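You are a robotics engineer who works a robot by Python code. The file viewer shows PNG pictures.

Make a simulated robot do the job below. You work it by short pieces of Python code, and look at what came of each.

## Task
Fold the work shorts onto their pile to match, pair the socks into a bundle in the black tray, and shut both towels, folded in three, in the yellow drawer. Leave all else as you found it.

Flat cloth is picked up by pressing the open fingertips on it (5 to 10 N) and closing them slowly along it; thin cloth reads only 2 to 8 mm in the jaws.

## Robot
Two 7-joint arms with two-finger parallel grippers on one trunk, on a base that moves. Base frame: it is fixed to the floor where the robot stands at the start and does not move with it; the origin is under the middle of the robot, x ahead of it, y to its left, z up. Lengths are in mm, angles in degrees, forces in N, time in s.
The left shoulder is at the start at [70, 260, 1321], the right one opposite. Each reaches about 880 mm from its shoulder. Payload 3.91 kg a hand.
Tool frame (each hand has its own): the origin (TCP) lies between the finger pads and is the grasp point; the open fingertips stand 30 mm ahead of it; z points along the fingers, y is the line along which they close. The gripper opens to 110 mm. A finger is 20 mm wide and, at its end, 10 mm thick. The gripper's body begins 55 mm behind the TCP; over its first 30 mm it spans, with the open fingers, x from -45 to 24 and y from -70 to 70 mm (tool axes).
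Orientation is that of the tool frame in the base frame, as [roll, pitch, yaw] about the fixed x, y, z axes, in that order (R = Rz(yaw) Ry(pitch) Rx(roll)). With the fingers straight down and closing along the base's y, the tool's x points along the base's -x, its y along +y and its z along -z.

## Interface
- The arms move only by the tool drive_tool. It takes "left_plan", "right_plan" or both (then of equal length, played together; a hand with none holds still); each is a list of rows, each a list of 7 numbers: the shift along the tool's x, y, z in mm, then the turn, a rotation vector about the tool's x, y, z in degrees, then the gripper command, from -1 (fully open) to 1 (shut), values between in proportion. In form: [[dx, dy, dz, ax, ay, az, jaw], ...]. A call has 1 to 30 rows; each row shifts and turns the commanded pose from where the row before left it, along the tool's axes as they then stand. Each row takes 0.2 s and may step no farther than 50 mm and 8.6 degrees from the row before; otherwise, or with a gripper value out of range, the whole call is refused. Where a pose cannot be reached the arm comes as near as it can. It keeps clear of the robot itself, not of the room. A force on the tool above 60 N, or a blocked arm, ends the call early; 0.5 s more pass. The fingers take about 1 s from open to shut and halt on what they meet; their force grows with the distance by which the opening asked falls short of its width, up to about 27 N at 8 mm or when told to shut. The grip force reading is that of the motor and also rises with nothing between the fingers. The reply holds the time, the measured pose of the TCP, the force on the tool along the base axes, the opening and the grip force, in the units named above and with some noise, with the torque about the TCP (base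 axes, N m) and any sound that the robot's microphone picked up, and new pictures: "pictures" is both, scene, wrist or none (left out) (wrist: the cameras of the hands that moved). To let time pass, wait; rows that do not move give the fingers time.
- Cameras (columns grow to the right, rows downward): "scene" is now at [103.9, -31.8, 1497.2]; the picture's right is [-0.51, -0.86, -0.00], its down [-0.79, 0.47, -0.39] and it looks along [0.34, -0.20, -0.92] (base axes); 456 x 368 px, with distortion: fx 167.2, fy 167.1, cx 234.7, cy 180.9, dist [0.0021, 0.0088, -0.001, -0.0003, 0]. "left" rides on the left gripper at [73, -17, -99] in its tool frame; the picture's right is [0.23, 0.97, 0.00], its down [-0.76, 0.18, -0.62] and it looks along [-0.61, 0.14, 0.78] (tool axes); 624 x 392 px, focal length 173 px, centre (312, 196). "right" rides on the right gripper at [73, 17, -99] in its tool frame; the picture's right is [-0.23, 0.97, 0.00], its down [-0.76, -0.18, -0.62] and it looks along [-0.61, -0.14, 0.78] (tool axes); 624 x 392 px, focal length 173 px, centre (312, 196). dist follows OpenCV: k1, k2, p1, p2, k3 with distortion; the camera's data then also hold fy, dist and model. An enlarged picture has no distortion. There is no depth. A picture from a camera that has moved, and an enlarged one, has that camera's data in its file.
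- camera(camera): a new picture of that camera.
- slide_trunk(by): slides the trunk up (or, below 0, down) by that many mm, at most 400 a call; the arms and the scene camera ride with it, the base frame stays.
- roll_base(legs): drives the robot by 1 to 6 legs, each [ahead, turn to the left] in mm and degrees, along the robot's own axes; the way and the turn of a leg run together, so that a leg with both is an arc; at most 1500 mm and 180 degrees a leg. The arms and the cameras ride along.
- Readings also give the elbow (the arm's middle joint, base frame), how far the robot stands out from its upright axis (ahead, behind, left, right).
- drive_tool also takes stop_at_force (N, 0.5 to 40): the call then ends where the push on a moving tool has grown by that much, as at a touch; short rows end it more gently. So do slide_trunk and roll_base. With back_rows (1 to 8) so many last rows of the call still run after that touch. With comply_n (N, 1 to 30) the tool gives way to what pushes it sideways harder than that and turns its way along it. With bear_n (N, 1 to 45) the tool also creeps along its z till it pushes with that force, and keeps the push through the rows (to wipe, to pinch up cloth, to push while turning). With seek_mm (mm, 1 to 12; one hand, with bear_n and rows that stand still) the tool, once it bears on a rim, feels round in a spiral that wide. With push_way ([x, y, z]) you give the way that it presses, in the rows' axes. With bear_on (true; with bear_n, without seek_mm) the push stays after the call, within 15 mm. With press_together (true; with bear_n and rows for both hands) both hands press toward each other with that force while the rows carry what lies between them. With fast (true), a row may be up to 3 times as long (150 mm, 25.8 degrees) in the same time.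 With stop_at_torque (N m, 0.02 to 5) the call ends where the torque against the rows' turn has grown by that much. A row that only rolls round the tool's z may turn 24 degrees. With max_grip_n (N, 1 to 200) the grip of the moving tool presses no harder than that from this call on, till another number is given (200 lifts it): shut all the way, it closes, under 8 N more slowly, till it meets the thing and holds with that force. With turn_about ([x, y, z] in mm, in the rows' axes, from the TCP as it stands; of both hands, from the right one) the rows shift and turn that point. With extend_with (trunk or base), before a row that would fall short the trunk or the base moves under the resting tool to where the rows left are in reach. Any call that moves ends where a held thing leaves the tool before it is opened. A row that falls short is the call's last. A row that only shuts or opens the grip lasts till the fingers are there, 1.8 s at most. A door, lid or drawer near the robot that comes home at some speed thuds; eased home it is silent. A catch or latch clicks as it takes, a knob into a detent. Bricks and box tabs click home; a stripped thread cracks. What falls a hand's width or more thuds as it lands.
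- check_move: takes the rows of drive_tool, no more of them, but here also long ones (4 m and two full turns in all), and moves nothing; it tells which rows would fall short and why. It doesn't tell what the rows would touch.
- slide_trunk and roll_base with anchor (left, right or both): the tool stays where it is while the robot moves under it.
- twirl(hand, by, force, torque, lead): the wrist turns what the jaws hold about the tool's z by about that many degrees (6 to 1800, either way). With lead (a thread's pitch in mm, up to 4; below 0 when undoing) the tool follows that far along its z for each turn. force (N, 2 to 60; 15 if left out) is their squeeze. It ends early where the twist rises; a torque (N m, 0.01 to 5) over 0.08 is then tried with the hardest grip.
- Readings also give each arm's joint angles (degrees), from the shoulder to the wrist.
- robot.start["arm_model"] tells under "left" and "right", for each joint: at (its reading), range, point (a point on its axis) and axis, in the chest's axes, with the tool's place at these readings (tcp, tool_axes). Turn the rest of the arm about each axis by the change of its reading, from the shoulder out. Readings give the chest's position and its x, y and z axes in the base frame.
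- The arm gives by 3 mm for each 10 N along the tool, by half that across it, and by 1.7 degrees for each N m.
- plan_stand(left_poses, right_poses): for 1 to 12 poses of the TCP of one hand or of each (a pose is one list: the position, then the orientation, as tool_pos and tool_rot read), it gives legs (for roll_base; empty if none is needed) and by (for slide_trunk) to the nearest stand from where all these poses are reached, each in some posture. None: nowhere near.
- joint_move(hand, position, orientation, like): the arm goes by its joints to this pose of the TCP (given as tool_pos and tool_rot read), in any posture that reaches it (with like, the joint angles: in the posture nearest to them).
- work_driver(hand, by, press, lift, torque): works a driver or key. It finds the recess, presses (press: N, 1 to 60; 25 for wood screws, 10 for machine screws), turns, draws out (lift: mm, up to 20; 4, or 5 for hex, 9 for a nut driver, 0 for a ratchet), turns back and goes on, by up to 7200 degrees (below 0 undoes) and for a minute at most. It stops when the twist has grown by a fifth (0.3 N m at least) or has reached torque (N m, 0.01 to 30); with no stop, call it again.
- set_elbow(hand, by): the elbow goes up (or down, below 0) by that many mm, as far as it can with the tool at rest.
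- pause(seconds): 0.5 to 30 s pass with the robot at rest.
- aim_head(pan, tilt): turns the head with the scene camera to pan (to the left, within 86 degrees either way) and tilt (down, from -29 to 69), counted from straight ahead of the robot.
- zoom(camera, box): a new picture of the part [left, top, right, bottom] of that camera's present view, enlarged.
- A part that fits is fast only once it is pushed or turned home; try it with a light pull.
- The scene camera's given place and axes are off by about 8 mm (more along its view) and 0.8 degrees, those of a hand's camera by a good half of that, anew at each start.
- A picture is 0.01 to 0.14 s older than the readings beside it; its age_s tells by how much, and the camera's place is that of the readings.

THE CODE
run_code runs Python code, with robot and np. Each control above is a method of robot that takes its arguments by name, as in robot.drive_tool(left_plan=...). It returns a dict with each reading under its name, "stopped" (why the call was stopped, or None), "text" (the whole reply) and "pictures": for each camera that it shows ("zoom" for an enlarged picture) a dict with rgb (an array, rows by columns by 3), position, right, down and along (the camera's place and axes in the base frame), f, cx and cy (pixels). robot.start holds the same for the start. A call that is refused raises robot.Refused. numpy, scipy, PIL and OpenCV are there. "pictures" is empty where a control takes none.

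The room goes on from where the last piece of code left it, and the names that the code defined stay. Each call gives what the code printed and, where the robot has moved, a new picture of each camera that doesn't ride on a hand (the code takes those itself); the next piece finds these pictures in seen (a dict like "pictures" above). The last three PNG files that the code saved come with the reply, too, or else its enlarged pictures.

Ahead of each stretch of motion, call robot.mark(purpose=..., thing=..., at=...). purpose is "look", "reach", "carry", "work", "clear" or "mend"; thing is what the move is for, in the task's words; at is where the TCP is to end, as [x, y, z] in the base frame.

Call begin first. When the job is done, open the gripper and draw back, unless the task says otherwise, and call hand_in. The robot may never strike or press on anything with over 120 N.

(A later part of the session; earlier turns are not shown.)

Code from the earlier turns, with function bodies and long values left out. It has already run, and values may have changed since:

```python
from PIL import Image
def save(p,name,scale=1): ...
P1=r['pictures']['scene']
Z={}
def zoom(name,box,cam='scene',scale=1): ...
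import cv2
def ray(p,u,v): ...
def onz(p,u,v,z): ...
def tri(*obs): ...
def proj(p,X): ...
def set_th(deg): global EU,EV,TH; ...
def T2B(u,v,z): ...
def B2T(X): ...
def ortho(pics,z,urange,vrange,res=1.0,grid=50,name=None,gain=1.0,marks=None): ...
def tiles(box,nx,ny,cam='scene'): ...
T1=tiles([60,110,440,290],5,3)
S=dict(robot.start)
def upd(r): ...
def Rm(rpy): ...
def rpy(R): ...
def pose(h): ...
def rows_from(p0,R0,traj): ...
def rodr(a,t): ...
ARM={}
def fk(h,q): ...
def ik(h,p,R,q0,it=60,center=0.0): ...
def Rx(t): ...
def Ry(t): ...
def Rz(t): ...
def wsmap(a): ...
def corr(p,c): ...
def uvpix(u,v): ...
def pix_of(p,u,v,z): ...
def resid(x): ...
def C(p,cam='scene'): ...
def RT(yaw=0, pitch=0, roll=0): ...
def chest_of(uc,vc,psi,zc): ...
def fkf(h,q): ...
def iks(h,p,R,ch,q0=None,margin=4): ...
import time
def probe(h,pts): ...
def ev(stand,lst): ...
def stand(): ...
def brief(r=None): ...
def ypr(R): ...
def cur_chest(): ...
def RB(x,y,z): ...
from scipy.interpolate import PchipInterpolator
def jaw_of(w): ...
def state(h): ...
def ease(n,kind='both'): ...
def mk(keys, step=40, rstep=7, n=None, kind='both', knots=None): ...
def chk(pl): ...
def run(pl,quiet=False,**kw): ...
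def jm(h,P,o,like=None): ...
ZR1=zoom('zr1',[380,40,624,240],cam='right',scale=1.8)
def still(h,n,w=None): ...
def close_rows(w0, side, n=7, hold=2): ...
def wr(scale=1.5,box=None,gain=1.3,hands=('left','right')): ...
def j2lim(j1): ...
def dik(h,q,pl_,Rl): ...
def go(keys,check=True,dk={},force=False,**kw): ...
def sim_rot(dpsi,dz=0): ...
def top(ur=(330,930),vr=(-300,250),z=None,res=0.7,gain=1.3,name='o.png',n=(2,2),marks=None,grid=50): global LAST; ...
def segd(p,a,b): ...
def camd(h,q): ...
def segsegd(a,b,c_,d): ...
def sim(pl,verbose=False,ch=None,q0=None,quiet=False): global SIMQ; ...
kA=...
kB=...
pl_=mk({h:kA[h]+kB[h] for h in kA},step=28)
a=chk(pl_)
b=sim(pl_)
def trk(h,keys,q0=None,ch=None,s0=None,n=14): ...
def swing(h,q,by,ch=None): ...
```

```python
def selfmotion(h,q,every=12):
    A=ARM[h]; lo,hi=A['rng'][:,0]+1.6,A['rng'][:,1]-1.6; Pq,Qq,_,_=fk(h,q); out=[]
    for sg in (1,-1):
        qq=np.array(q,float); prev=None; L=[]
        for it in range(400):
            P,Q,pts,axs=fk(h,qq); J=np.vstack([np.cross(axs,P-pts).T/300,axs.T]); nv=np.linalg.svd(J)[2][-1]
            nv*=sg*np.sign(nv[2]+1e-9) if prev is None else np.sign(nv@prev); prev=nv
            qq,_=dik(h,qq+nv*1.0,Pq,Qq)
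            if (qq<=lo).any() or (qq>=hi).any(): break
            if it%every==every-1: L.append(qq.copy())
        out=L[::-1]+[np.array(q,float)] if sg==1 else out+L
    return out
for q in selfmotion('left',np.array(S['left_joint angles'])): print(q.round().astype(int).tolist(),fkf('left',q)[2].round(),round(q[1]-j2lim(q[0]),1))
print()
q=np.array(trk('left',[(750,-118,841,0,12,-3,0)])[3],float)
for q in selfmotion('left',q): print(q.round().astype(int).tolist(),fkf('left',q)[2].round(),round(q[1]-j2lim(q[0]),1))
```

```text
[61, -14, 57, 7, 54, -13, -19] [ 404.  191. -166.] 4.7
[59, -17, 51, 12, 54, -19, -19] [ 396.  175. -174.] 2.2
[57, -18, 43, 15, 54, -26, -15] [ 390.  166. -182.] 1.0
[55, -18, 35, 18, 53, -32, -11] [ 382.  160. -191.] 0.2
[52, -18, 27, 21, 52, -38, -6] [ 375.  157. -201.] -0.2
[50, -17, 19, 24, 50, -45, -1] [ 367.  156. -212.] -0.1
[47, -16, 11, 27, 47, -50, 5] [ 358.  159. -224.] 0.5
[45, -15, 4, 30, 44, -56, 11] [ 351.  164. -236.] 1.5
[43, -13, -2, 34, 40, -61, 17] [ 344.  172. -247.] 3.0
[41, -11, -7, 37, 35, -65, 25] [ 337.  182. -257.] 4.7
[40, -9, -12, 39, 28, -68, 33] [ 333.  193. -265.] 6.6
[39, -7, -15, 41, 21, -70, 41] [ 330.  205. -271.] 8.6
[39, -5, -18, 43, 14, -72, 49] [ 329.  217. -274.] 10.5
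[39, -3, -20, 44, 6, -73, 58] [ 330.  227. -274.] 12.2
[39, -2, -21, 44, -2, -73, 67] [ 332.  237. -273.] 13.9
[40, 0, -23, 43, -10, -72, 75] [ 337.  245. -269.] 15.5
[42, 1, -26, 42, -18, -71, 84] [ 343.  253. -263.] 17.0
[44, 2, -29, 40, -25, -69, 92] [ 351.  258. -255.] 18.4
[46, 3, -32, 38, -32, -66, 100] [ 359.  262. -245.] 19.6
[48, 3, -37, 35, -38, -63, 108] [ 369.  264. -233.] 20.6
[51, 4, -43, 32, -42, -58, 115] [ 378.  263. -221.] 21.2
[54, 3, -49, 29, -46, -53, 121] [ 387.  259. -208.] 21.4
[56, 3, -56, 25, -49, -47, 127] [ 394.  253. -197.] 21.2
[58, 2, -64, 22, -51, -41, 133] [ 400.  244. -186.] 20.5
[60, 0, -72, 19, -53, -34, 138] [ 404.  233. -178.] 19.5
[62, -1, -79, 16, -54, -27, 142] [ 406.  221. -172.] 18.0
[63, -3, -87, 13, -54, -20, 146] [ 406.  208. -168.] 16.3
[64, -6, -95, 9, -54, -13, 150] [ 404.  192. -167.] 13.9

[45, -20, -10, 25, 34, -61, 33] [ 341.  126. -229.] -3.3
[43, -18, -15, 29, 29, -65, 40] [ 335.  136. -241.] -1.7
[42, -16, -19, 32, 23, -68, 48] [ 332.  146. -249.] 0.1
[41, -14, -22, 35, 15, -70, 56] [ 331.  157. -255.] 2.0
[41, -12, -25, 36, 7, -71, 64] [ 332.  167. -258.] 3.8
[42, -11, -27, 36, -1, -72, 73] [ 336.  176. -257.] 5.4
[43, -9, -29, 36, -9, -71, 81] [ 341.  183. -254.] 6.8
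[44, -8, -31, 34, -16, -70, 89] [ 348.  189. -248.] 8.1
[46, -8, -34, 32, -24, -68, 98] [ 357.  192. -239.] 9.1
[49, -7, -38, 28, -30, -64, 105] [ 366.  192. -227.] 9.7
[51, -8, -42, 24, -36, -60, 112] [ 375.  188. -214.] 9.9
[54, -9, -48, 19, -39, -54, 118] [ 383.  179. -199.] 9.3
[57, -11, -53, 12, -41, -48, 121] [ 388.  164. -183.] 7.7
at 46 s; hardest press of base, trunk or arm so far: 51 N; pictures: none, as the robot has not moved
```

```python
def postures(h,s,ch=None,q0=None,every=8):
    ch=ch or cur_chest(); q,ep,er,_,_=iks(h,T2B(*s[:3]),RT(*s[3:6]),ch,q0=q0 if q0 is not None else np.array(S[h+'_joint angles']),margin=3)
    q,e=dik(h,q,ch[1].T@(T2B(*s[:3])-ch[0]),ch[1].T@RT(*s[3:6]))
    if e>2: print('unreachable',e); return []
    return selfmotion(h,q,every)
def jpath(h,q1,q0=None,ch=None):
    c,Rc=ch or cur_chest(); q0=np.array(S[h+'_joint angles']) if q0 is None else q0; out=[]
    for s in np.linspace(0,1,9):
        q=q0+(q1-q0)*s; P,Q,E,W5,W6=fkf(h,q); out.append(np.r_[B2T(Rc@P+c),q[1]-j2lim(q[0]),camd(h,q)])
    return np.array(out)
def jmq(h,s,q):
    r=upd(robot.joint_move(hand=h,position=T2B(*s[:3]).tolist(),orientation=rpy(RT(*s[3:6])).tolist(),like=[float(x) for x in q])); brief(r); return r
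sL=(725,-16,862,0,8,0,0)
for q in postures('left',sL): print(q.round().astype(int).tolist(),trk('left',[(725,-16,840,0,8,0,0),(725,-80,840,0,10,0,0),(725,-145,841,0,14,-5,0)],q0=q,s0=np.array(sL)))
```

```text
[41, 4, -34, 56, -82, -73, 152] (np.float64(5.2), 185, 0, [54, -13, -49, 16, -32, -53, 116])
[39, 3, -29, 57, -81, -77, 148] (np.float64(5.6), 184, 0, [54, -12, -48, 18, -31, -55, 114])
[38, 2, -24, 57, -79, -81, 143] (np.float64(5.8), 182, 0, [53, -12, -47, 19, -30, -56, 113])
[36, 1, -20, 59, -77, -85, 138] (np.float64(5.9), 179, 0, [52, -12, -46, 20, -29, -57, 112])
[34, 0, -17, 60, -73, -87, 133] (np.float64(6.0), 176, 0, [52, -12, -45, 21, -28, -58, 111])
[32, -1, -15, 62, -69, -89, 127] (np.float64(6.1), 172, 0, [51, -12, -44, 22, -27, -59, 109])
[31, -1, -14, 64, -64, -91, 122] (np.float64(6.1), 169, 0, [51, -11, -43, 23, -26, -60, 108])
[30, -2, -14, 66, -59, -92, 116] (np.float64(6.1), 166, 0, [50, -11, -42, 24, -24, -61, 106])
[28, -2, -14, 68, -53, -93, 111] (np.float64(6.0), 163, 0, [49, -11, -41, 25, -23, -62, 104])
[27, -2, -14, 69, -48, -93, 106] (np.float64(5.9), 159, 0, [48, -11, -40, 26, -21, -63, 101])
[26, -2, -15, 70, -42, -93, 101] (np.float64(5.7), 156, 0, [48, -11, -39, 27, -18, -64, 99])
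[26, -2, -15, 72, -36, -94, 96] (np.float64(5.4), 152, 0, [47, -11, -37, 28, -16, -65, 96])
[25, -2, -17, 73, -30, -94, 91] (np.float64(5.1), 149, 0, [46, -12, -36, 29, -13, -66, 92])
[25, -2, -18, 73, -24, -94, 86] (np.float64(4.6), 145, 0, [45, -12, -35, 30, -10, -66, 89])
[24, -2, -19, 74, -17, -94, 81] (np.float64(4.0), 142, 0, [45, -13, -34, 31, -6, -67, 85])
[24, -2, -20, 74, -11, -94, 76] (np.float64(3.4), 138, 0, [44, -13, -32, 31, -3, -67, 81])
[24, -2, -22, 75, -5, -94, 71] (np.float64(2.7), 134, 0, [44, -14, -31, 31, 1, -67, 77])
[24, -2, -23, 75, 1, -94, 66] (np.float64(1.9), 131, 0, [43, -14, -30, 31, 5, -67, 73])
[24, -2, -25, 75, 7, -94, 61] (np.float64(1.1), 127, 0, [43, -15, -28, 30, 8, -67, 69])
[24, -2, -26, 74, 14, -94, 57] (np.float64(0.3), 123, 0, [43, -16, -27, 30, 12, -66, 65])
[24, -2, -28, 74, 20, -94, 52] (np.float64(-0.6), 120, 0, [43, -17, -25, 29, 15, -65, 61])
[25, -3, -29, 73, 26, -94, 47] (np.float64(-1.4), 116, 0, [44, -18, -24, 28, 18, -64, 58])
[25, -3, -30, 72, 32, -94, 42] (np.float64(-2.2), 112, 0, [44, -19, -22, 26, 21, -63, 54])
[25, -4, -31, 71, 38, -94, 37] (np.float64(-2.9), 109, 0, [44, -19, -20, 25, 23, -62, 52])
[26, -4, -32, 70, 44, -93, 32] (np.float64(-3.6), 106, 0, [45, -20, -18, 23, 25, -60, 49])
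[27, -5, -32, 69, 50, -93, 26] (np.float64(-4.2), 103, 0, [46, -21, -17, 22, 27, -59, 47])
[27, -6, -32, 67, 55, -92, 21] (np.float64(-4.6), 101, 0, [46, -21, -15, 21, 29, -58, 45])
[28, -7, -32, 65, 61, -91, 16] (np.float64(-4.9), 99, 0, [46, -22, -15, 20, 29, -57, 45])
[29, -8, -31, 63, 66, -90, 10] (np.float64(-5.0), 99, 0, [46, -22, -15, 21, 29, -58, 45])
[29, -10, -29, 62, 70, -89, 5] (np.float64(-5.3), 99, 0, [46, -22, -15, 21, 29, -58, 45])
[30, -11, -27, 60, 74, -86, -1] (np.float64(-5.5), 101, 0, [46, -22, -15, 21, 29, -58, 45])
[30, -13, -23, 58, 78, -83, -6] (np.float64(-5.8), 103, 0, [46, -22, -15, 21, 29, -58, 45])
[31, -15, -19, 57, 80, -80, -11] (np.float64(-6.1), 107, 0, [46, -22, -15, 21, 29, -58, 45])
[31, -17, -15, 56, 81, -76, -15] (np.float64(-6.7), 112, 0, [46, -22, -15, 21, 29, -58, 45])
[32, -20, -10, 56, 82, -72, -19] (np.float64(-7.3), 117, 0, [46, -22, -15, 21, 29, -58, 45])
at 46 s; hardest press of base, trunk or arm so far: 51 N; pictures: none, as the robot has not moved
```

```python
kA={'left':[(828,-52,878,0,12,0,55)],'right':[(408,-168,875,8,5,-3,55)]}
r=go(kA,step=18)
sL=(725,-16,866,0,8,0,0)
qs=postures('left',sL); q=min(qs,key=lambda q:abs(q[4]+40)); print(q.round()); jp=jpath('left',q); print(jp.round())
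if jp[:,2].min()>850 and jp[:,3].min()>2:
    jmq('left',sL,q)
    r=go({'left':[(725,-16,858,0,8,0,10),(725,-16,847,0,8,0,0)],'right':[(480,-90,872,22,5,-5,10),(495,-78,847,22,5,-5,0)]},step=28)
```

```text
2 rows: every row is in reach
  sim left chest margin 7.1 cam 118 err 0 qmin [40, -9, -17, 43, 31, -80, 29] qmax [40, -8, -14, 47, 34, -74, 31] elbow zmin 1107 vmin 184
  sim right chest margin 16.7 cam 98 err 0 qmin [9, 8, -33, 98, 54, -105, -72] qmax [9, 10, -32, 102, 55, -103, -71] elbow zmin 1009 vmin -50
  arm-arm axis distance 353
t 47.0 stand (np.float64(236.8), np.float64(276.2), np.float64(-44.6), 1375.3)
  left T [827.1 -52.2 877. ] ypr [-0.2 12.   0. ] F [0.0, 0.6, 0.4] w 55.5 g 0.1 q [39, -8, -17, 48, 34, -80, 29] elb [ 611.  188. 1105.]
  right T [ 408.6 -168.   875. ] ypr [ 8.   4.6 -2.9] F [0.1, 0.0, 0.1] w 55.2 g 0.0 q [10, 10, -35, 102, 55, -106, -72] elb [ 132.  -55. 1010.]
[ 26.  -3. -14.  72. -39. -95.  98.]
[[828. -52. 878.   8. 118.]
 [814. -59. 874.   8. 121.]
 [800. -62. 872.   9. 125.]
 [786. -61. 870.   9. 129.]
 [771. -58. 868.   9. 134.]
 [758. -51. 868.   9. 139.]
 [745. -42. 867.   9. 143.]
 [734. -30. 867.  10. 148.]
 [725. -16. 866.  10. 152.]]
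t 48.9 stand (np.float64(236.8), np.float64(276.2), np.float64(-44.6), 1375.6)
  left T [725.3 -15.5 865.8] ypr [-0.2  8.3  0. ] F [-0.3, 0.1, 0.1] w 55.5 g 0.0 q [26, -2, -15, 73, -36, -95, 95] elb [ 587.  263. 1048.]
  right T [ 408.6 -167.8  874.7] ypr [ 8.   4.6 -2.9] F [0.3, 0.1, 0.2] w 55.2 g 0.1 q [10, 10, -34, 102, 55, -106, -72] elb [ 132.  -54. 1010.]
6 rows: every row is in reach
  sim left chest margin 9.8 cam 150 err 0 qmin [26, -2, -18, 69, -35, -95, 95] qmax [26, -1, -15, 73, -34, -91, 96] elbow zmin 1048 vmin 263
  sim right chest margin 6.9 cam 98 err 0 qmin [10, -1, -45, 91, 50, -105, -74] qmax [13, 9, -36, 102, 54, -95, -71] elbow zmin 1010 vmin -51
  arm-arm axis distance 229
t 50.7 stand (np.float64(236.7), np.float64(276.3), np.float64(-44.6), 1375.6)
  left T [724.9 -16.  847.3] ypr [ 0.2  7.8 -0.2] F [-0.4, 0.4, 0.4] w 0.0 g 21.3 q [26, -1, -18, 69, -34, -91, 95] elb [ 592.  266. 1048.]
  right T [494.7 -77.7 847.6] ypr [22.   5.2 -5.5] F [0.1, 0.0, 0.2] w 0.0 g 20.9 q [11, -1, -43, 92, 47, -95, -71] elb [ 189.   -2. 1009.]
at 51 s; hardest press of base, trunk or arm so far: 51 N; pictures: scene
```

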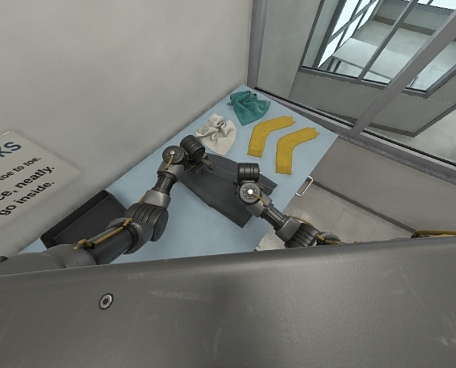

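```python
r=go({'left':[(725,-16,833,0,8,0,0)],'right':[(495,-78,833,22,5,-5,0)]},step=1.6,kind='lin',check=False,dk=dict(stop_at_force=1.2))
wr(1.3,[170,60,454,270])
```

```text
STOPPED: stopped in row 8 (left hand): the force on the tool changed by as much as was asked; the commanded pose now lies on the row's line, as far along as the tool got
  * stopped in row 8 (left hand) the force on the tool changed by as much as was asked; the commanded pose now lies on the row's line, as far along as the tool got
t 52.9 stand (np.float64(236.7), np.float64(276.3), np.float64(-44.6), 1375.6)
  left T [724.7 -16.4 835.9] ypr [ 0.2  7.8 -0.2] F [-0.1, 0.0, 1.4] w 0.0 g 21.2 q [26, -1, -19, 67, -32, -88, 96] elb [ 596.  267. 1049.]
  right T [495.3 -77.9 836.4] ypr [22.1  5.  -5. ] F [0.1, 0.1, 1.0] w 0.0 g 21.3 q [10, -3, -40, 89, 46, -93, -73] elb [ 192.    9. 1008.]
at 53 s; hardest press of base, trunk or arm so far: 51 N; pictures: scene, w.png
```

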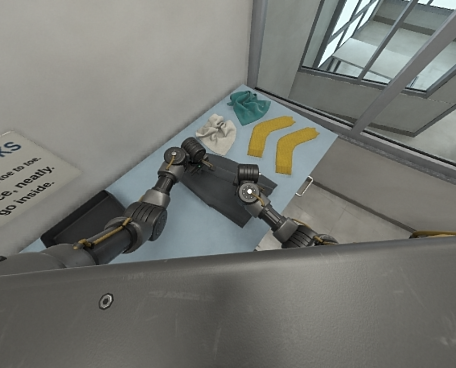

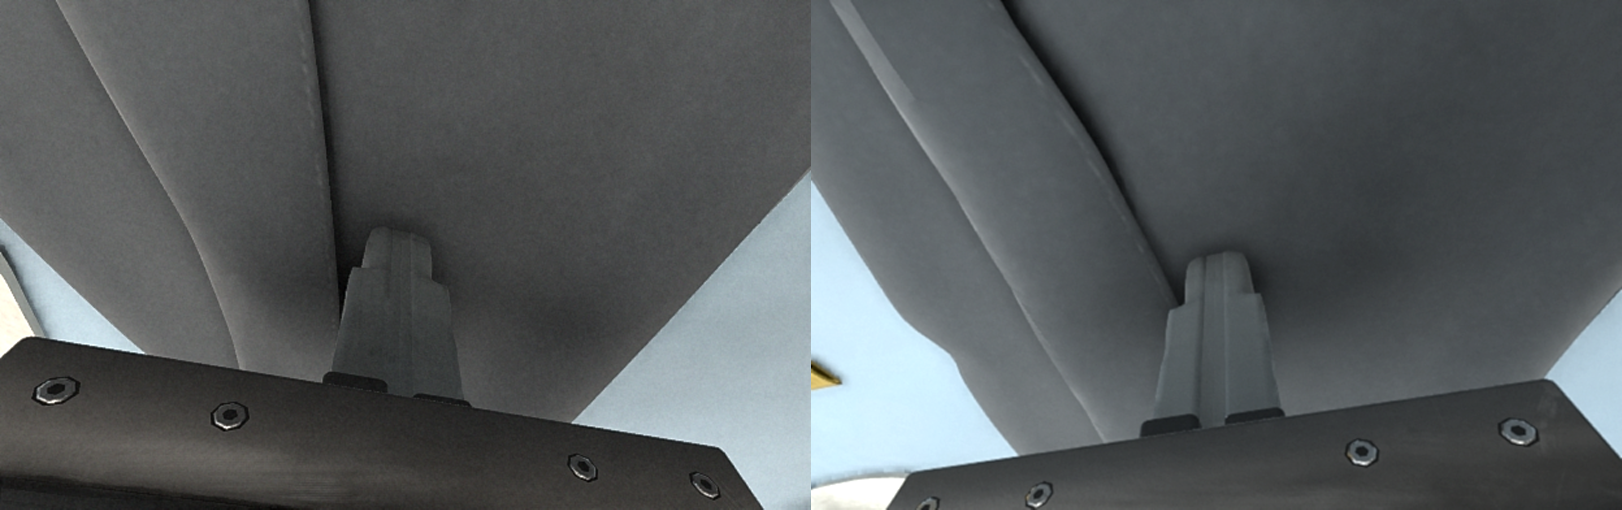

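```python
kB={'left':[(725,-22,838,0,8,0,0),(725,-80,838,0,9,0,0),(725,-135,839,0,12,-3,0),(722,-146,862,0,13,-4,0)],'right':[(495,-84,838.3,22,5,-5,0),(495,-150,838.3,22,5,-4,0),(495,-212,839,22,5,-2,0),(495,-230,862,22,5,0,0)]}
r=go(kB,step=14)
top(); wr(1.3,[130,30,494,270])
```

```text
14 rows: every row is in reach
  sim left chest margin 5.6 cam 155 err 0 qmin [27, -11, -35, 29, -32, -88, 94] qmax [47, -1, -20, 66, -17, -67, 96] elbow zmin 1052 vmin 148
  sim right chest margin 3.6 cam 115 err 0 qmin [10, -7, -40, 76, 35, -97, -88] qmax [22, -3, -12, 89, 46, -92, -73] elbow zmin 1009 vmin -44
  arm-arm axis distance 223
t 55.9 stand (np.float64(236.7), np.float64(276.3), np.float64(-44.6), 1375.6)
  left T [ 722.4 -146.2  861. ] ypr [-0.3 12.8 -3.6] F [0.0, 0.0, 0.1] w 0.0 g 21.2 q [46, -11, -34, 34, -16, -72, 93] elb [ 606.  151. 1138.]
  right T [ 494.6 -230.9  861.6] ypr [22.2  5.1  0.1] F [0.1, 0.3, 0.1] w 0.0 g 21.0 q [21, -5, -12, 77, 33, -97, -87] elb [ 248.  -44. 1036.]
at 56 s; hardest press of base, trunk or arm so far: 51 N; pictures: scene, o.png, w.png
```

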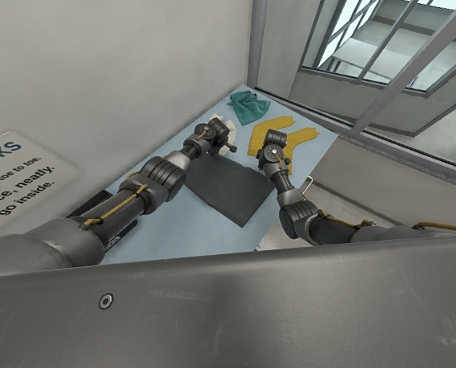

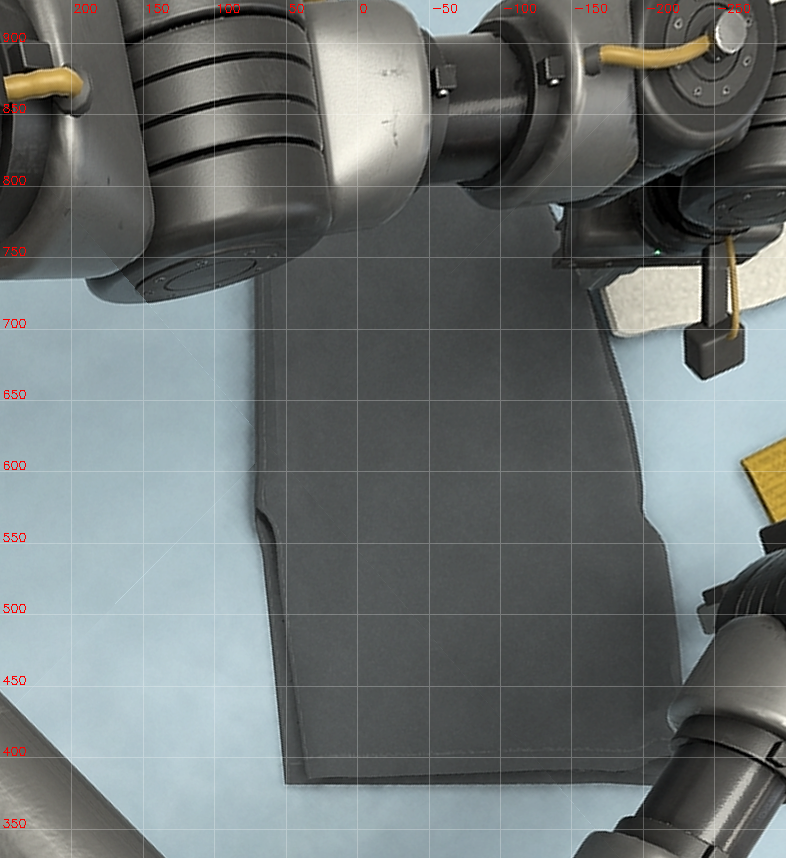

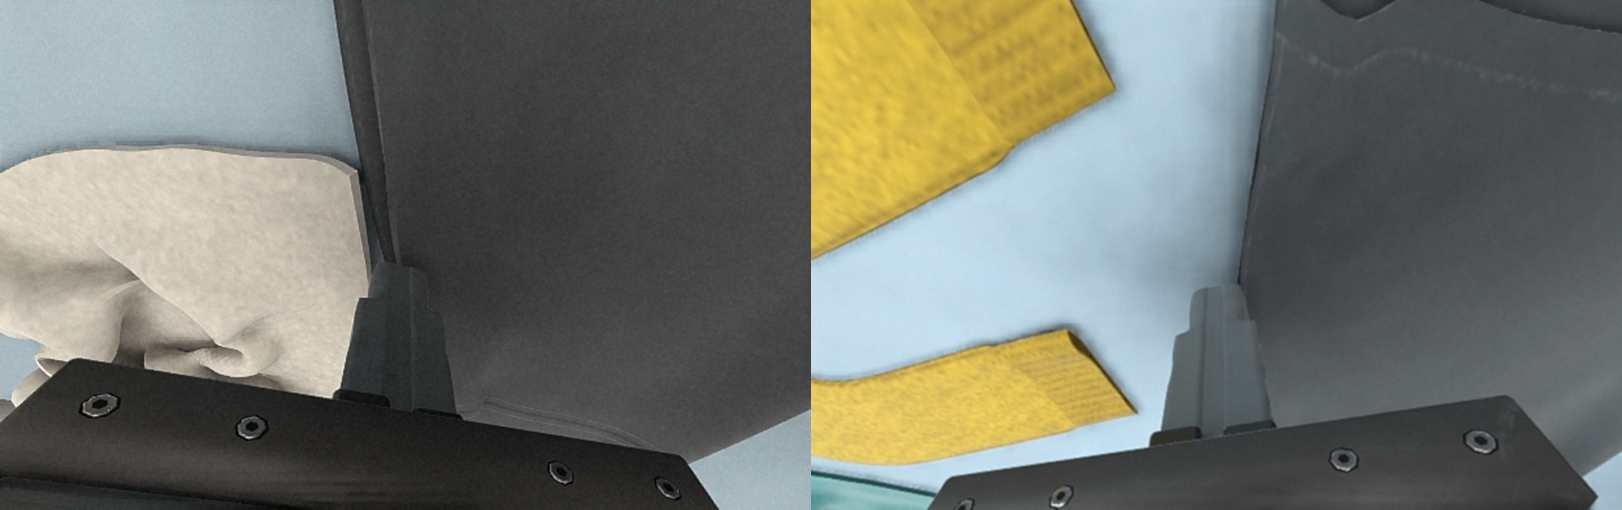

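```python
zp=C(Z['pile']); zr=C(ZR1,'right'); zp2=C(Z['pile2'])
def T3(*o):
    X,e=tri(*o); return B2T(X).round(1),e
print('waist R',T3((zp,679/2,166/2),(zr,554/1.8,503/1.8)))
print('waist R2',T3((zp,686/2,194/2),(zr,546/1.8,470/1.8)))
print('hem1',T3((zp,784/2,297/2),(zr,414/1.8,444/1.8)))
print('hem2',T3((zp,806/2,326/2),(zr,378/1.8,425/1.8)))
print('hem3',T3((zp,801/2,360/2),(zr,383/1.8,375/1.8)))
print('waist L',T3((zp,381/2,102/2),(zr,940/1.8,462/1.8),(zp2,295/2,128/2)))
for z in (825,835,845): print(z,B2T(onz(zp,47/2,495/2,z)).round(),B2T(onz(zp,550/2,625/2,z)).round())
a=ortho([C(P1)]+[C(t_) for t_ in T1]+[zp],835,(320,720),(380,800),res=0.5,gain=1.6,grid=50)
Image.fromarray(a).save('o.png')
im=np.clip(np.asarray(Z['pile']['rgb']).astype(float)*2.0,0,255).astype(np.uint8); Image.fromarray(cv2.resize(im,None,fx=2.4,fy=2.4,interpolation=cv2.INTER_CUBIC)).save('p.png')
```

```text
waist R (array([641.6, 539.8, 817.4]), [1.5, 1.5])
waist R2 (array([634.6, 540.6, 800.3]), [1.8, 1.8])
hem1 (array([562.4, 445.7, 817.2]), [1.8, 1.8])
hem2 (array([548.1, 428.6, 813.7]), [1.3, 1.3])
hem3 (array([537.4, 434.5, 795.4]), [1.5, 1.5])
waist L (array([656.4, 723.6, 825.2]), [2.5, 0.8, 3.0])
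825 [396. 750. 825.] [364. 475. 825.]
835 [393. 739. 835.] [361. 468. 835.]
845 [389. 728. 845.] [357. 461. 845.]
at 56 s; hardest press of base, trunk or arm so far: 51 N; pictures: o.png, p.png
```

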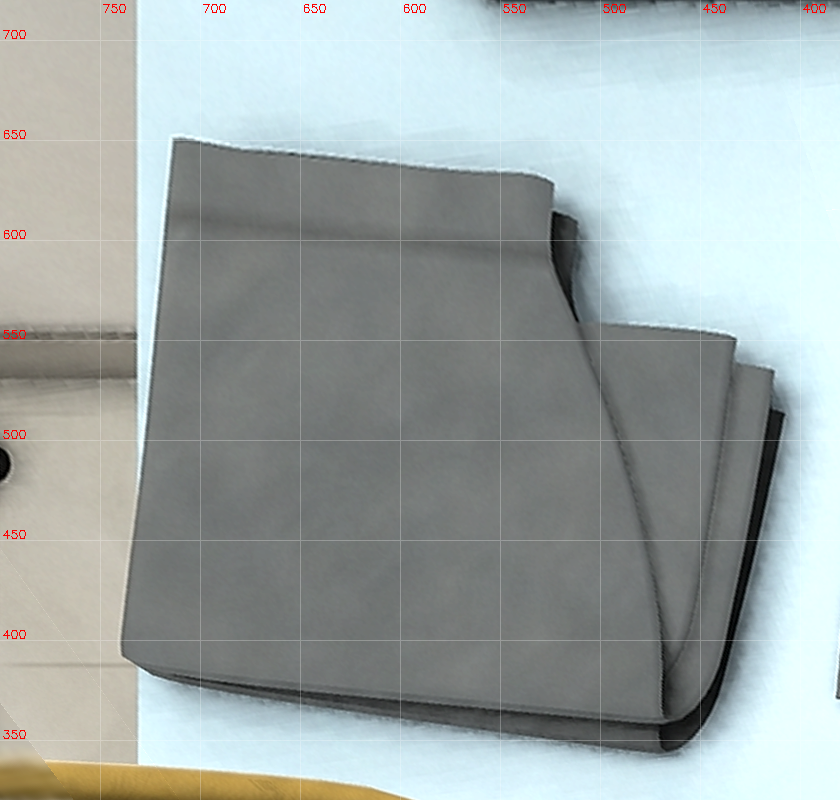

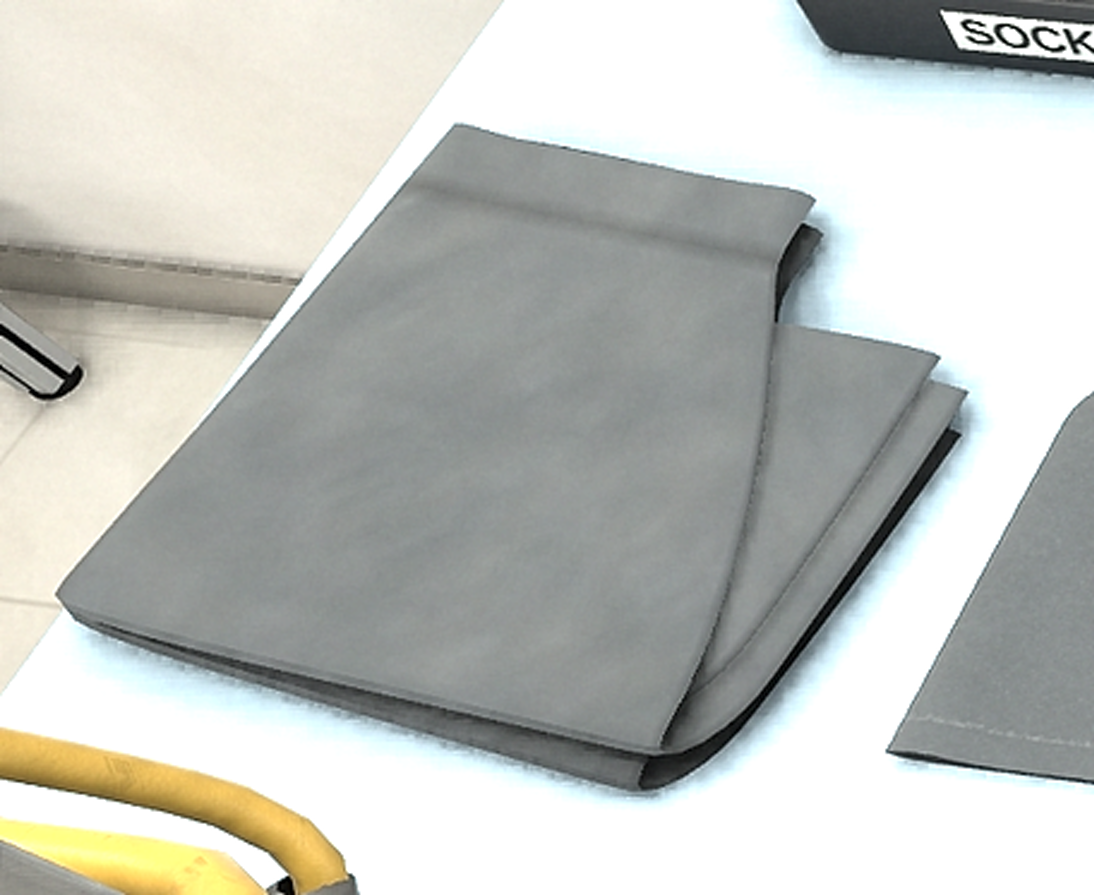

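```python
def restand(keys,B,A):
    out=[]; a=np.radians(A[2]-B[2]); Rr=np.array([[np.cos(a),-np.sin(a)],[np.sin(a),np.cos(a)]])
    for k in keys:
        k=np.array(k,float).copy(); k[:2]=Rr@(k[:2]-np.array(B[:2]))+np.array(A[:2]); k[2]+=A[3]-B[3]; k[3]+=A[2]-B[2]; out.append(k)
    return out
def trk(h,keys,q0=None,ch=None,s0=None,n=None):
    c,Rc=ch or cur_chest(); q=np.array(S[h+'_joint angles'],float) if q0 is None else np.array(q0,float)
    k=np.vstack([state(h) if s0 is None else s0,np.array(keys,float)]); n=n or 5*(len(k)-1); F=PchipInterpolator(np.linspace(0,1,len(k)),k); m=99;cm=999;em=0;jm_=999
    A=ARM[h]
    for x in F(np.linspace(0,1,n+1)[1:]):
        q,e=dik(h,q,Rc.T@(T2B(*x[:3])-c),Rc.T@RT(*x[3:6])); m=min(m,q[1]-j2lim(q[0])); cm=min(cm,camd(h,q)); em=max(em,e); jm_=min(jm_,np.min(np.minimum(q-A['rng'][:,0],A['rng'][:,1]-q)))
    return round(float(m),1),round(cm),round(em),round(jm_),q.round().astype(int).tolist()
PA=np.radians(-5.5); pu=np.array([np.cos(PA),np.sin(PA)]); pv=np.array([-np.sin(PA),np.cos(PA)]); PO=np.array([392,748.])
def pile(a,b,z,yaw,pitch,roll,w): p=PO+pu*a+pv*b; return (p[0],p[1],z,yaw-5.5,pitch,roll,w)
A_=stand(); B_=(-60,570,-5.5,1430)
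lay={'left':[pile(130,-31,1120,-90,0,35,0),pile(270,-31,1105,-90,0,35,0),pile(140,-31,985,-90,0,35,0),pile(5,-31,862,-90,0,35,0)],
     'right':[pile(130,-245,1120,90,0,-35,0),pile(270,-245,1105,90,0,-35,0),pile(140,-245,985,90,0,-35,0),pile(5,-245,862,90,0,-35,0)]}
pick={'left':(586,42,865,-90,0,0,60),'right':(586,-172,865,90,0,0,60)}
for h in pick:
    s=pick[h]; sg=1 if h=='left' else -1
    seq=[s[:2]+(835,)+s[3:],s[:2]+(930,s[3],0,sg*12,0)]+restand(lay[h],B_,A_)
    print(h,np.round(seq[2]))
    for q in postures(h,s,q0=np.array([20,0,-20,80,-20,-95,-20 if h=='left' else -100.]),every=20): print('  ',q.round().astype(int).tolist(),trk(h,seq,q0=q,s0=np.array(s)))
```

```text
left [ 771.   16. 1066. -135.    0.   35.    0.]
   [7, -17, 0, 92, -61, -110, 16] (-7.2, 57, 17, 2, [-5, 14, -34, 99, 22, -57, -74])
   [6, -13, -7, 94, -45, -107, 8] (-3.1, 57, 17, 2, [-5, 14, -34, 99, 22, -57, -74])
   [6, -10, -15, 96, -30, -106, -1] (-0.0, 57, 17, 2, [-5, 14, -34, 99, 22, -57, -74])
   [6, -6, -22, 97, -14, -105, -10] (2.7, 57, 17, 2, [-5, 14, -34, 99, 22, -57, -74])
   [7, -3, -29, 97, 3, -105, -19] (5.1, 57, 17, 2, [-5, 14, -34, 99, 22, -57, -74])
   [9, -1, -36, 97, 19, -105, -28] (6.6, 57, 17, 2, [-5, 14, -34, 99, 22, -57, -74])
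   [12, 1, -43, 96, 35, -106, -37] (7.6, 57, 17, 2, [-5, 14, -34, 99, 22, -57, -74])
   [15, 3, -50, 94, 51, -108, -46] (8.5, 57, 17, 2, [-5, 14, -34, 99, 22, -57, -74])
   [20, 4, -58, 91, 66, -110, -54] (9.5, 57, 17, 2, [-5, 14, -34, 99, 22, -57, -74])
right [ 620. -136. 1066.   45.    0.  -35.    0.]
   [79, -5, -135, 56, -46, 13, 26] (12.6, 175, 0, 10, [64, -7, -133, 83, -50, -57, 93])
   [75, -3, -123, 53, -55, 6, 17] (15.5, 167, 0, 7, [60, -2, -125, 83, -49, -61, 83])
   [71, -1, -110, 49, -63, -2, 8] (16.2, 161, 0, 2, [57, 1, -120, 84, -47, -64, 76])
   [66, 0, -97, 46, -68, -12, 0] (16.4, 161, 0, 2, [57, 1, -120, 84, -47, -64, 76])
   [62, 0, -83, 43, -73, -23, -8] (16.3, 159, 0, 2, [57, 1, -120, 84, -47, -64, 76])
   [58, 0, -70, 40, -75, -34, -15] (16.1, 154, 0, 2, [57, 1, -120, 84, -47, -64, 76])
   [54, -1, -56, 39, -76, -46, -22] (15.7, 144, 0, 2, [57, 1, -120, 84, -47, -64, 76])
   [50, -2, -43, 40, -76, -59, -29] (14.9, 133, 0, 2, [57, 1, -120, 84, -47, -64, 76])
   [46, -3, -30, 42, -74, -70, -38] (-9.4, 70, 0, 2, [40, 12, -98, 87, -11, -74, 18])
   [41, -5, -19, 46, -68, -80, -48] (-9.4, 70, 0, 2, [40, 12, -98, 87, -11, -74, 18])
   [37, -7, -13, 51, -59, -87, -61] (-9.4, 71, 0, 2, [40, 12, -98, 87, -11, -74, 18])
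   [33, -9, -11, 56, -46, -91, -75] (-7.5, 74, 0, 4, [37, 13, -96, 88, -3, -75, 9])
   [31, -9, -12, 60, -32, -93, -88] (-4.9, 79, 0, 7, [33, 13, -93, 87, 10, -74, -7])
   [29, -10, -15, 63, -17, -94, -100] (-3.3, 84, 0, 8, [28, 12, -89, 87, 24, -73, -24])
   [29, -10, -18, 63, -2, -94, -113] (-1.6, 90, 0, 10, [22, 10, -82, 85, 37, -70, -44])
   [29, -11, -21, 63, 14, -94, -125] (0.3, 96, 0, 11, [14, 5, -71, 84, 47, -64, -64])
   [30, -12, -23, 61, 29, -93, -138] (-0.3, 99, 0, 9, [6, -1, -58, 83, 50, -57, -81])
   [31, -14, -24, 57, 43, -92, -151] (-2.3, 98, 0, 6, [1, -7, -47, 83, 49, -51, -93])
   [33, -17, -21, 52, 56, -88, -164] (-5.1, 94, 0, 2, [-2, -11, -40, 84, 48, -47, -101])
at 56 s; hardest press of base, trunk or arm so far: 51 N; pictures: none, as the robot has not moved
```

```python
SEEDS=[np.array(s,float) for s in ([20,0,-20,80,-20,-95,0],[60,10,-80,60,-70,-25,0],[50,40,-90,110,-70,-35,0],[10,10,-50,110,20,-100,0])]
def allpost(h,s,ch=None,every=16):
    ch=ch or cur_chest(); out=[]; pl_=ch[1].T@(T2B(*s[:3])-ch[0]); Rl=ch[1].T@RT(*s[3:6])
    for sd in SEEDS:
        for j7 in (-110,0,110):
            q=sd.copy(); q[6]=j7; q,ep,er,_,_=iks(h,T2B(*s[:3]),RT(*s[3:6]),ch,q0=q,margin=3)
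            if ep+er>3 or q[5]>60: continue
            if any(np.abs(q-o).max()<every*0.9 for o in out): continue
            q,e=dik(h,q,pl_,Rl); out+=selfmotion(h,q,every)
    return out
def score(t): return min(t[0]/4,(t[1]-76)/10,(3-t[2])/1.5,t[3]/2.5)
def best(h,s,seq,ch=None,top=3,every=16):
    R_=[(trk(h,seq,q0=q,s0=np.array(s),ch=ch),q) for q in allpost(h,s,ch,every)]
    R_.sort(key=lambda x:-score(x[0]))
    for t,q in R_[:top]: print('   ',h,s[3],q.round().astype(int).tolist(),t)
    return R_
def mkseq(h,yaw,tilt=35,za=1120):
    b=-31 if h=='left' else -245; sg=-np.sign(yaw); v=42 if h=='left' else -172
    s=(586,v,865,yaw,0,0,60)
    L=[pile(150,b,za,yaw,0,sg*tilt,0),pile(270,b,1105,yaw,0,sg*tilt,0),pile(140,b,985,yaw,0,sg*tilt,0),pile(5,b,862,yaw,0,sg*tilt,0)]
    return s,[s[:2]+(835,)+s[3:],(600,v,930,yaw-5,0,sg*15,0)]+restand(L,B_,A_)
t0=time.time()
for h in ('left','right'):
    for yaw in (-90,90):
        best(h,*mkseq(h,yaw))
print(time.time()-t0)
```

```text
left -90 [74, 6, -121, 93, -57, -17, 131] (21.8, 155, 0, 5, [67, 18, -142, 100, -16, -63, 63])
    left -90 [57, 12, -90, 88, -81, -32, 118] (24.4, 149, 0, 2, [64, 22, -137, 100, -13, -64, 54])
    left -90 [63, 11, -101, 90, -74, -27, 122] (24.4, 149, 0, 2, [64, 22, -137, 100, -13, -64, 54])
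    left 90 [74, 6, -121, 93, -57, -17, -49] (21.8, 166, 0, 5, [67, 18, -142, 100, -16, -63, -117])
    left 90 [57, 12, -90, 88, -81, -32, -61] (24.4, 164, 0, 2, [64, 22, -137, 100, -13, -64, -126])
    left 90 [63, 11, -101, 90, -74, -27, -58] (24.4, 164, 0, 2, [64, 22, -137, 100, -13, -64, -126])
    right -90 [75, -3, -124, 53, -54, 7, -162] (15.3, 160, 0, 7, [60, -2, -125, 83, -49, -61, -97])
    right -90 [78, -5, -134, 56, -47, 12, -154] (13.5, 158, 0, 10, [63, -6, -132, 83, -50, -58, -89])
    right -90 [72, -2, -114, 50, -60, 0, -169] (15.9, 162, 0, 2, [57, 0, -121, 84, -47, -64, -104])
    right 90 [80, -6, -139, 57, -43, 14, 29] (11.6, 176, 0, 6, [64, -8, -135, 83, -50, -56, 95])
    right 90 [77, -4, -129, 55, -51, 10, 22] (14.8, 170, 0, 14, [61, -4, -128, 83, -49, -60, 87])
    right 90 [74, -2, -119, 52, -58, 4, 14] (15.7, 163, 0, 7, [58, 0, -122, 84, -48, -63, 78])
6.172640085220337
at 56 s; hardest press of base, trunk or arm so far: 51 N; pictures: none, as the robot has not moved
```

```python
sL=(586,42,885,-90,0,0,60); sR=(586,-172,885,90,0,0,60)
qL=min(postures('left',sL,q0=np.array([74,6,-121,93,-57,-17,131.]),every=4),key=lambda q:abs(q[2]+115)); print(qL.round()); print(jpath('left',qL).round())
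qR=min(postures('right',sR,q0=np.array([77,-4,-129,55,-51,10,22.]),every=4),key=lambda q:abs(q[2]+122)); print(qR.round()); print(jpath('right',qR).round())
c,Rc=cur_chest()
for h,q1 in (('left',qL),('right',qR)):
    q0=np.array(S[h+'_joint angles']); print([ypr(Rc@fkf(h,q0+(q1-q0)*s)[1]).round().tolist() for s in (0.25,0.5,0.75)], B2T(Rc@fkf(h,q1)[2]+c).round())
```

```text
[  74.    8. -115.   95.  -64.  -19.  131.]
[[ 722. -146.  860.    6.  166.]
 [ 728. -200.  917.    9.  173.]
 [ 706. -238.  962.   12.  178.]
 [ 667. -253.  987.   15.  183.]
 [ 622. -243.  989.   18.  187.]
 [ 584. -205.  969.   21.  189.]
 [ 563. -143.  938.   24.  191.]
 [ 564.  -58.  905.   26.  191.]
 [ 586.   42.  885.   29.  191.]]
[  78.   -2. -123.   57.  -56.    6.   20.]
[[ 495. -231.  862.    6.  123.]
 [ 599. -244.  918.    8.  125.]
 [ 696. -217.  975.   11.  130.]
 [ 767. -156. 1012.   12.  138.]
 [ 799.  -84. 1013.   14.  149.]
 [ 788.  -35.  979.   16.  160.]
 [ 741.  -32.  927.   17.  172.]
 [ 669.  -83.  887.   19.  181.]
 [ 586. -172.  884.   20.  187.]]
[[-27.0, 31.0, -17.0], [-56.0, 37.0, -15.0], [-78.0, 26.0, -7.0]] [ 743.  180. 1256.]
[[45.0, 2.0, -38.0], [78.0, -1.0, -55.0], [100.0, 2.0, -37.0]] [ 387. -187. 1279.]
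at 56 s; hardest press of base, trunk or arm so far: 51 N; pictures: none, as the robot has not moved
```

```python
def bodyT(h,q,ch=None):
    c,Rc=ch or cur_chest(); P,Q,E,W5,W6=fkf(h,np.array(q,float)); sh=np.array([70,260 if h=='left' else -260,0.])
    cam=P+Q@np.array([73,-17 if h=='left' else 17,-99.])
    return [B2T(Rc@x+c) for x in (sh,E,W5,W6,P,cam)]
def armdist(ql,qr,ch=None):
    a=bodyT('left',ql,ch); b=bodyT('right',qr,ch); return min(segsegd(a[i],a[i+1],b[j],b[j+1]) for i in range(0,4) for j in range(0,4))
pl_=mk({'left':[(700,-80,890,-5,10,0,20),(650,170,905,-30,0,0,60)]},step=45); chk(pl_); sim(pl_); qL0=SIMQ['left'].copy()
q0=np.array(S['right_joint angles']); print([round(armdist(qL0,q0+(qR-q0)*s)) for s in np.linspace(0,1,9)])
print(jpath('left',qL,q0=qL0).round()); print([round(armdist(qL0+(qL-qL0)*s,qR)) for s in np.linspace(0,1,9)])
```

```text
9 rows: every row is in reach
  sim left chest margin -4.8 cam 75 err 3 qmin [-4, -13, -32, 43, -43, -114, 23] qmax [43, 1, 6, 118, 0, -77, 94] elbow zmin 996 vmin 169
  arm-arm axis distance 227
[394, 349, 310, 261, 223, 210, 217, 253, 345]
[[ 650.  169.  904.    9.   75.]
 [ 651.   49.  949.   10.   99.]
 [ 614.  -51. 1000.   12.  122.]
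 [ 549. -117. 1036.   16.  143.]
 [ 479. -141. 1040.   19.  161.]
 [ 431. -128. 1009.   22.  175.]
 [ 431.  -86.  955.   25.  185.]
 [ 485.  -27.  905.   27.  190.]
 [ 586.   42.  885.   29.  191.]]
[345, 230, 124, 66, 111, 160, 177, 177, 191]
at 56 s; hardest press of base, trunk or arm so far: 51 N; pictures: scene
```

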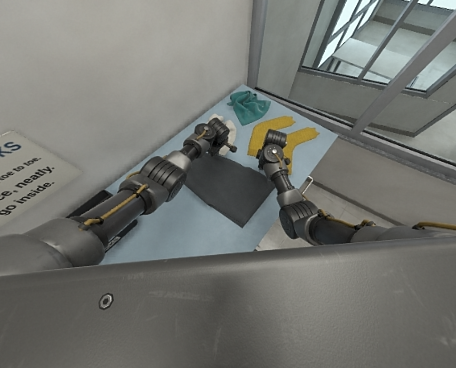

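```python
def near_post(h,s,j3,seed):
    return min(postures(h,s,q0=np.array(seed,float),every=3),key=lambda q:abs(q[2]-j3))
def hopinfo(h,q0,q1,qo):
    jp=jpath(h,q1,q0=q0); a,b=jp[0,:3],jp[-1,:3]; dev=max(segd(p[:3],a,b) for p in jp)
    d=min(armdist(*((q0+(q1-q0)*s,qo) if h=='left' else (qo,q0+(q1-q0)*s))) for s in np.linspace(0,1,9))
    print('  hop',h,q1.round().astype(int).tolist(),'dev %.0f zmin %.0f chest %.0f cam %.0f armdist %.0f'%(dev,jp[:,2].min(),jp[:,3].min(),jp[:,4].min(),d),'mid',jp[4,:3].round())
ql0=np.array(S['left_joint angles']); qr0=np.array(S['right_joint angles'])
sL1=(690,-30,895,-45,0,0,0); qL1=near_post('left',sL1,-62,[50,3,-50,45,-75,-50,110]); hopinfo('left',ql0,qL1,qr0)
qL2=near_post('left',sL,-105,[74,6,-121,93,-57,-17,131.]); hopinfo('left',qL1,qL2,qr0)
for j3 in (-45,-60,-80):
    qR1=near_post('right',sR,j3,[54,-1,-56,39,-76,-46,-22]); hopinfo('right',qr0,qR1,qL2); print('    ',trk('right',mkseq('right',90)[1],q0=qR1,s0=np.array(sR)))
print(trk('left',mkseq('left',-90)[1],q0=qL2,s0=np.array(sL)))
```

```text
hop left [61, 9, -77, 62, -82, -29, 137] dev 62 zmin 860 chest 6 cam 166 armdist 219 mid [ 709. -177.  912.]
  hop left [68, 11, -105, 94, -72, -23, 127] dev 19 zmin 885 chest 28 cam 191 armdist 241 mid [639. -17. 895.]
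  hop right [52, -1, -46, 42, -82, -56, -22] dev 76 zmin 862 chest 6 cam 121 armdist 199 mid [ 641. -223.  892.]
     (15.2, 136, 0, 2, [55, 2, -117, 84, -45, -66, 71])
  hop right [57, 0, -60, 43, -81, -43, -15] dev 100 zmin 862 chest 6 cam 122 armdist 185 mid [ 673. -213.  908.]
     (15.9, 145, 0, 2, [55, 2, -117, 84, -45, -66, 71])
  hop right [63, 1, -80, 47, -76, -25, -5] dev 145 zmin 862 chest 6 cam 123 armdist 157 mid [ 718. -187.  936.]
     (16.3, 156, 0, 2, [55, 2, -117, 84, -45, -66, 71])
(24.4, 149, 0, 2, [64, 22, -137, 100, -13, -64, 55])
at 56 s; hardest press of base, trunk or arm so far: 51 N; pictures: none, as the robot has not moved
```

```python
robot.mark(purpose="reach",thing="work shorts: crosswise fold line",at=T2B(586,42,836).tolist())
sL1=(680,-20,892,-50,0,0,0); qL1=near_post('left',sL1,-88,[61,9,-77,62,-82,-29,137]); hopinfo('left',ql0,qL1,qr0)
jmq('left',sL1,qL1)
r=go({'left':[(586,42,870,-90,0,0,60)]},step=35)
sR=(586,-172,878,90,0,0,0); qR1=near_post('right',sR,-62,[54,-1,-56,39,-76,-46,-22]); hopinfo('right',qr0,qR1,np.array(S['left_joint angles']))
```

```text
hop left [64, 10, -87, 68, -78, -23, 139] dev 83 zmin 860 chest 6 cam 166 armdist 207 mid [ 703. -193.  926.]
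t 58.1 stand (np.float64(236.7), np.float64(276.3), np.float64(-44.6), 1376.1)
  left T [679.9 -19.8 891.8] ypr [-49.8   0.1  -0.3] F [-0.7, -0.4, 0.0] w 0.0 g 21.1 q [65, 10, -91, 69, -76, -20, 141] elb [ 740.  199. 1218.]
  right T [ 494.5 -230.7  861. ] ypr [22.2  5.1  0.2] F [0.3, 0.1, 0.0] w 0.0 g 21.7 q [21, -5, -12, 77, 33, -97, -87] elb [ 248.  -44. 1037.]
7 rows: every row is in reach
  sim left chest margin 30.6 cam 191 err 0 qmin [62, 11, -99, 71, -76, -27, 122] qmax [65, 12, -91, 90, -75, -21, 140] elbow zmin 1196 vmin 201
  arm-arm axis distance 251
t 59.9 stand (np.float64(236.8), np.float64(276.2), np.float64(-44.6), 1375.7)
  left T [586.6  42.2 870.8] ypr [-90.4  -0.1   0.3] F [-0.4, -0.2, 0.0] w 60.3 g 0.1 q [65, 11, -104, 91, -72, -25, 124] elb [ 739.  203. 1212.]
  right T [ 494.7 -230.5  861.8] ypr [22.2  5.1  0.2] F [0.1, 0.1, 0.1] w 0.0 g 20.7 q [21, -5, -12, 77, 33, -97, -87] elb [ 248.  -44. 1036.]
  hop right [57, 0, -61, 42, -79, -42, -16] dev 101 zmin 862 chest 6 cam 122 armdist 181 mid [ 674. -212.  904.]
at 60 s; hardest press of base, trunk or arm so far: 51 N; pictures: scene
```

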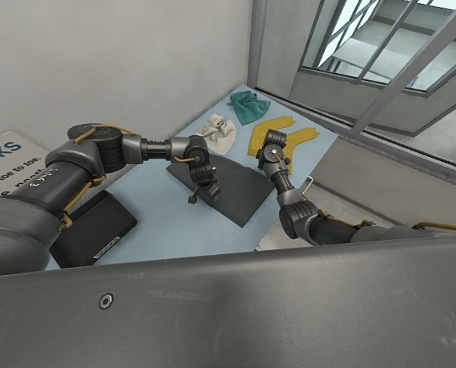

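```python
top(ur=(330,930),vr=(-300,250))
jmq('right',sR,qR1)
wr(1.4,gain=1.2)
```

```text
t 62.9 stand (np.float64(236.7), np.float64(276.3), np.float64(-44.6), 1376.0)
  left T [586.9  42.1 870.4] ypr [-90.3  -0.2   0.2] F [-0.3, -0.1, 0.0] w 60.3 g 0.1 q [65, 11, -104, 91, -72, -25, 124] elb [ 739.  203. 1212.]
  right T [ 586.2 -172.5  877.7] ypr [89.9 -0.   0.1] F [0.3, 0.0, 0.2] w 0.0 g 21.3 q [57, 0, -61, 42, -79, -42, -16] elb [ 352. -164. 1180.]
at 63 s; hardest press of base, trunk or arm so far: 51 N; pictures: scene, o.png, w.png
```

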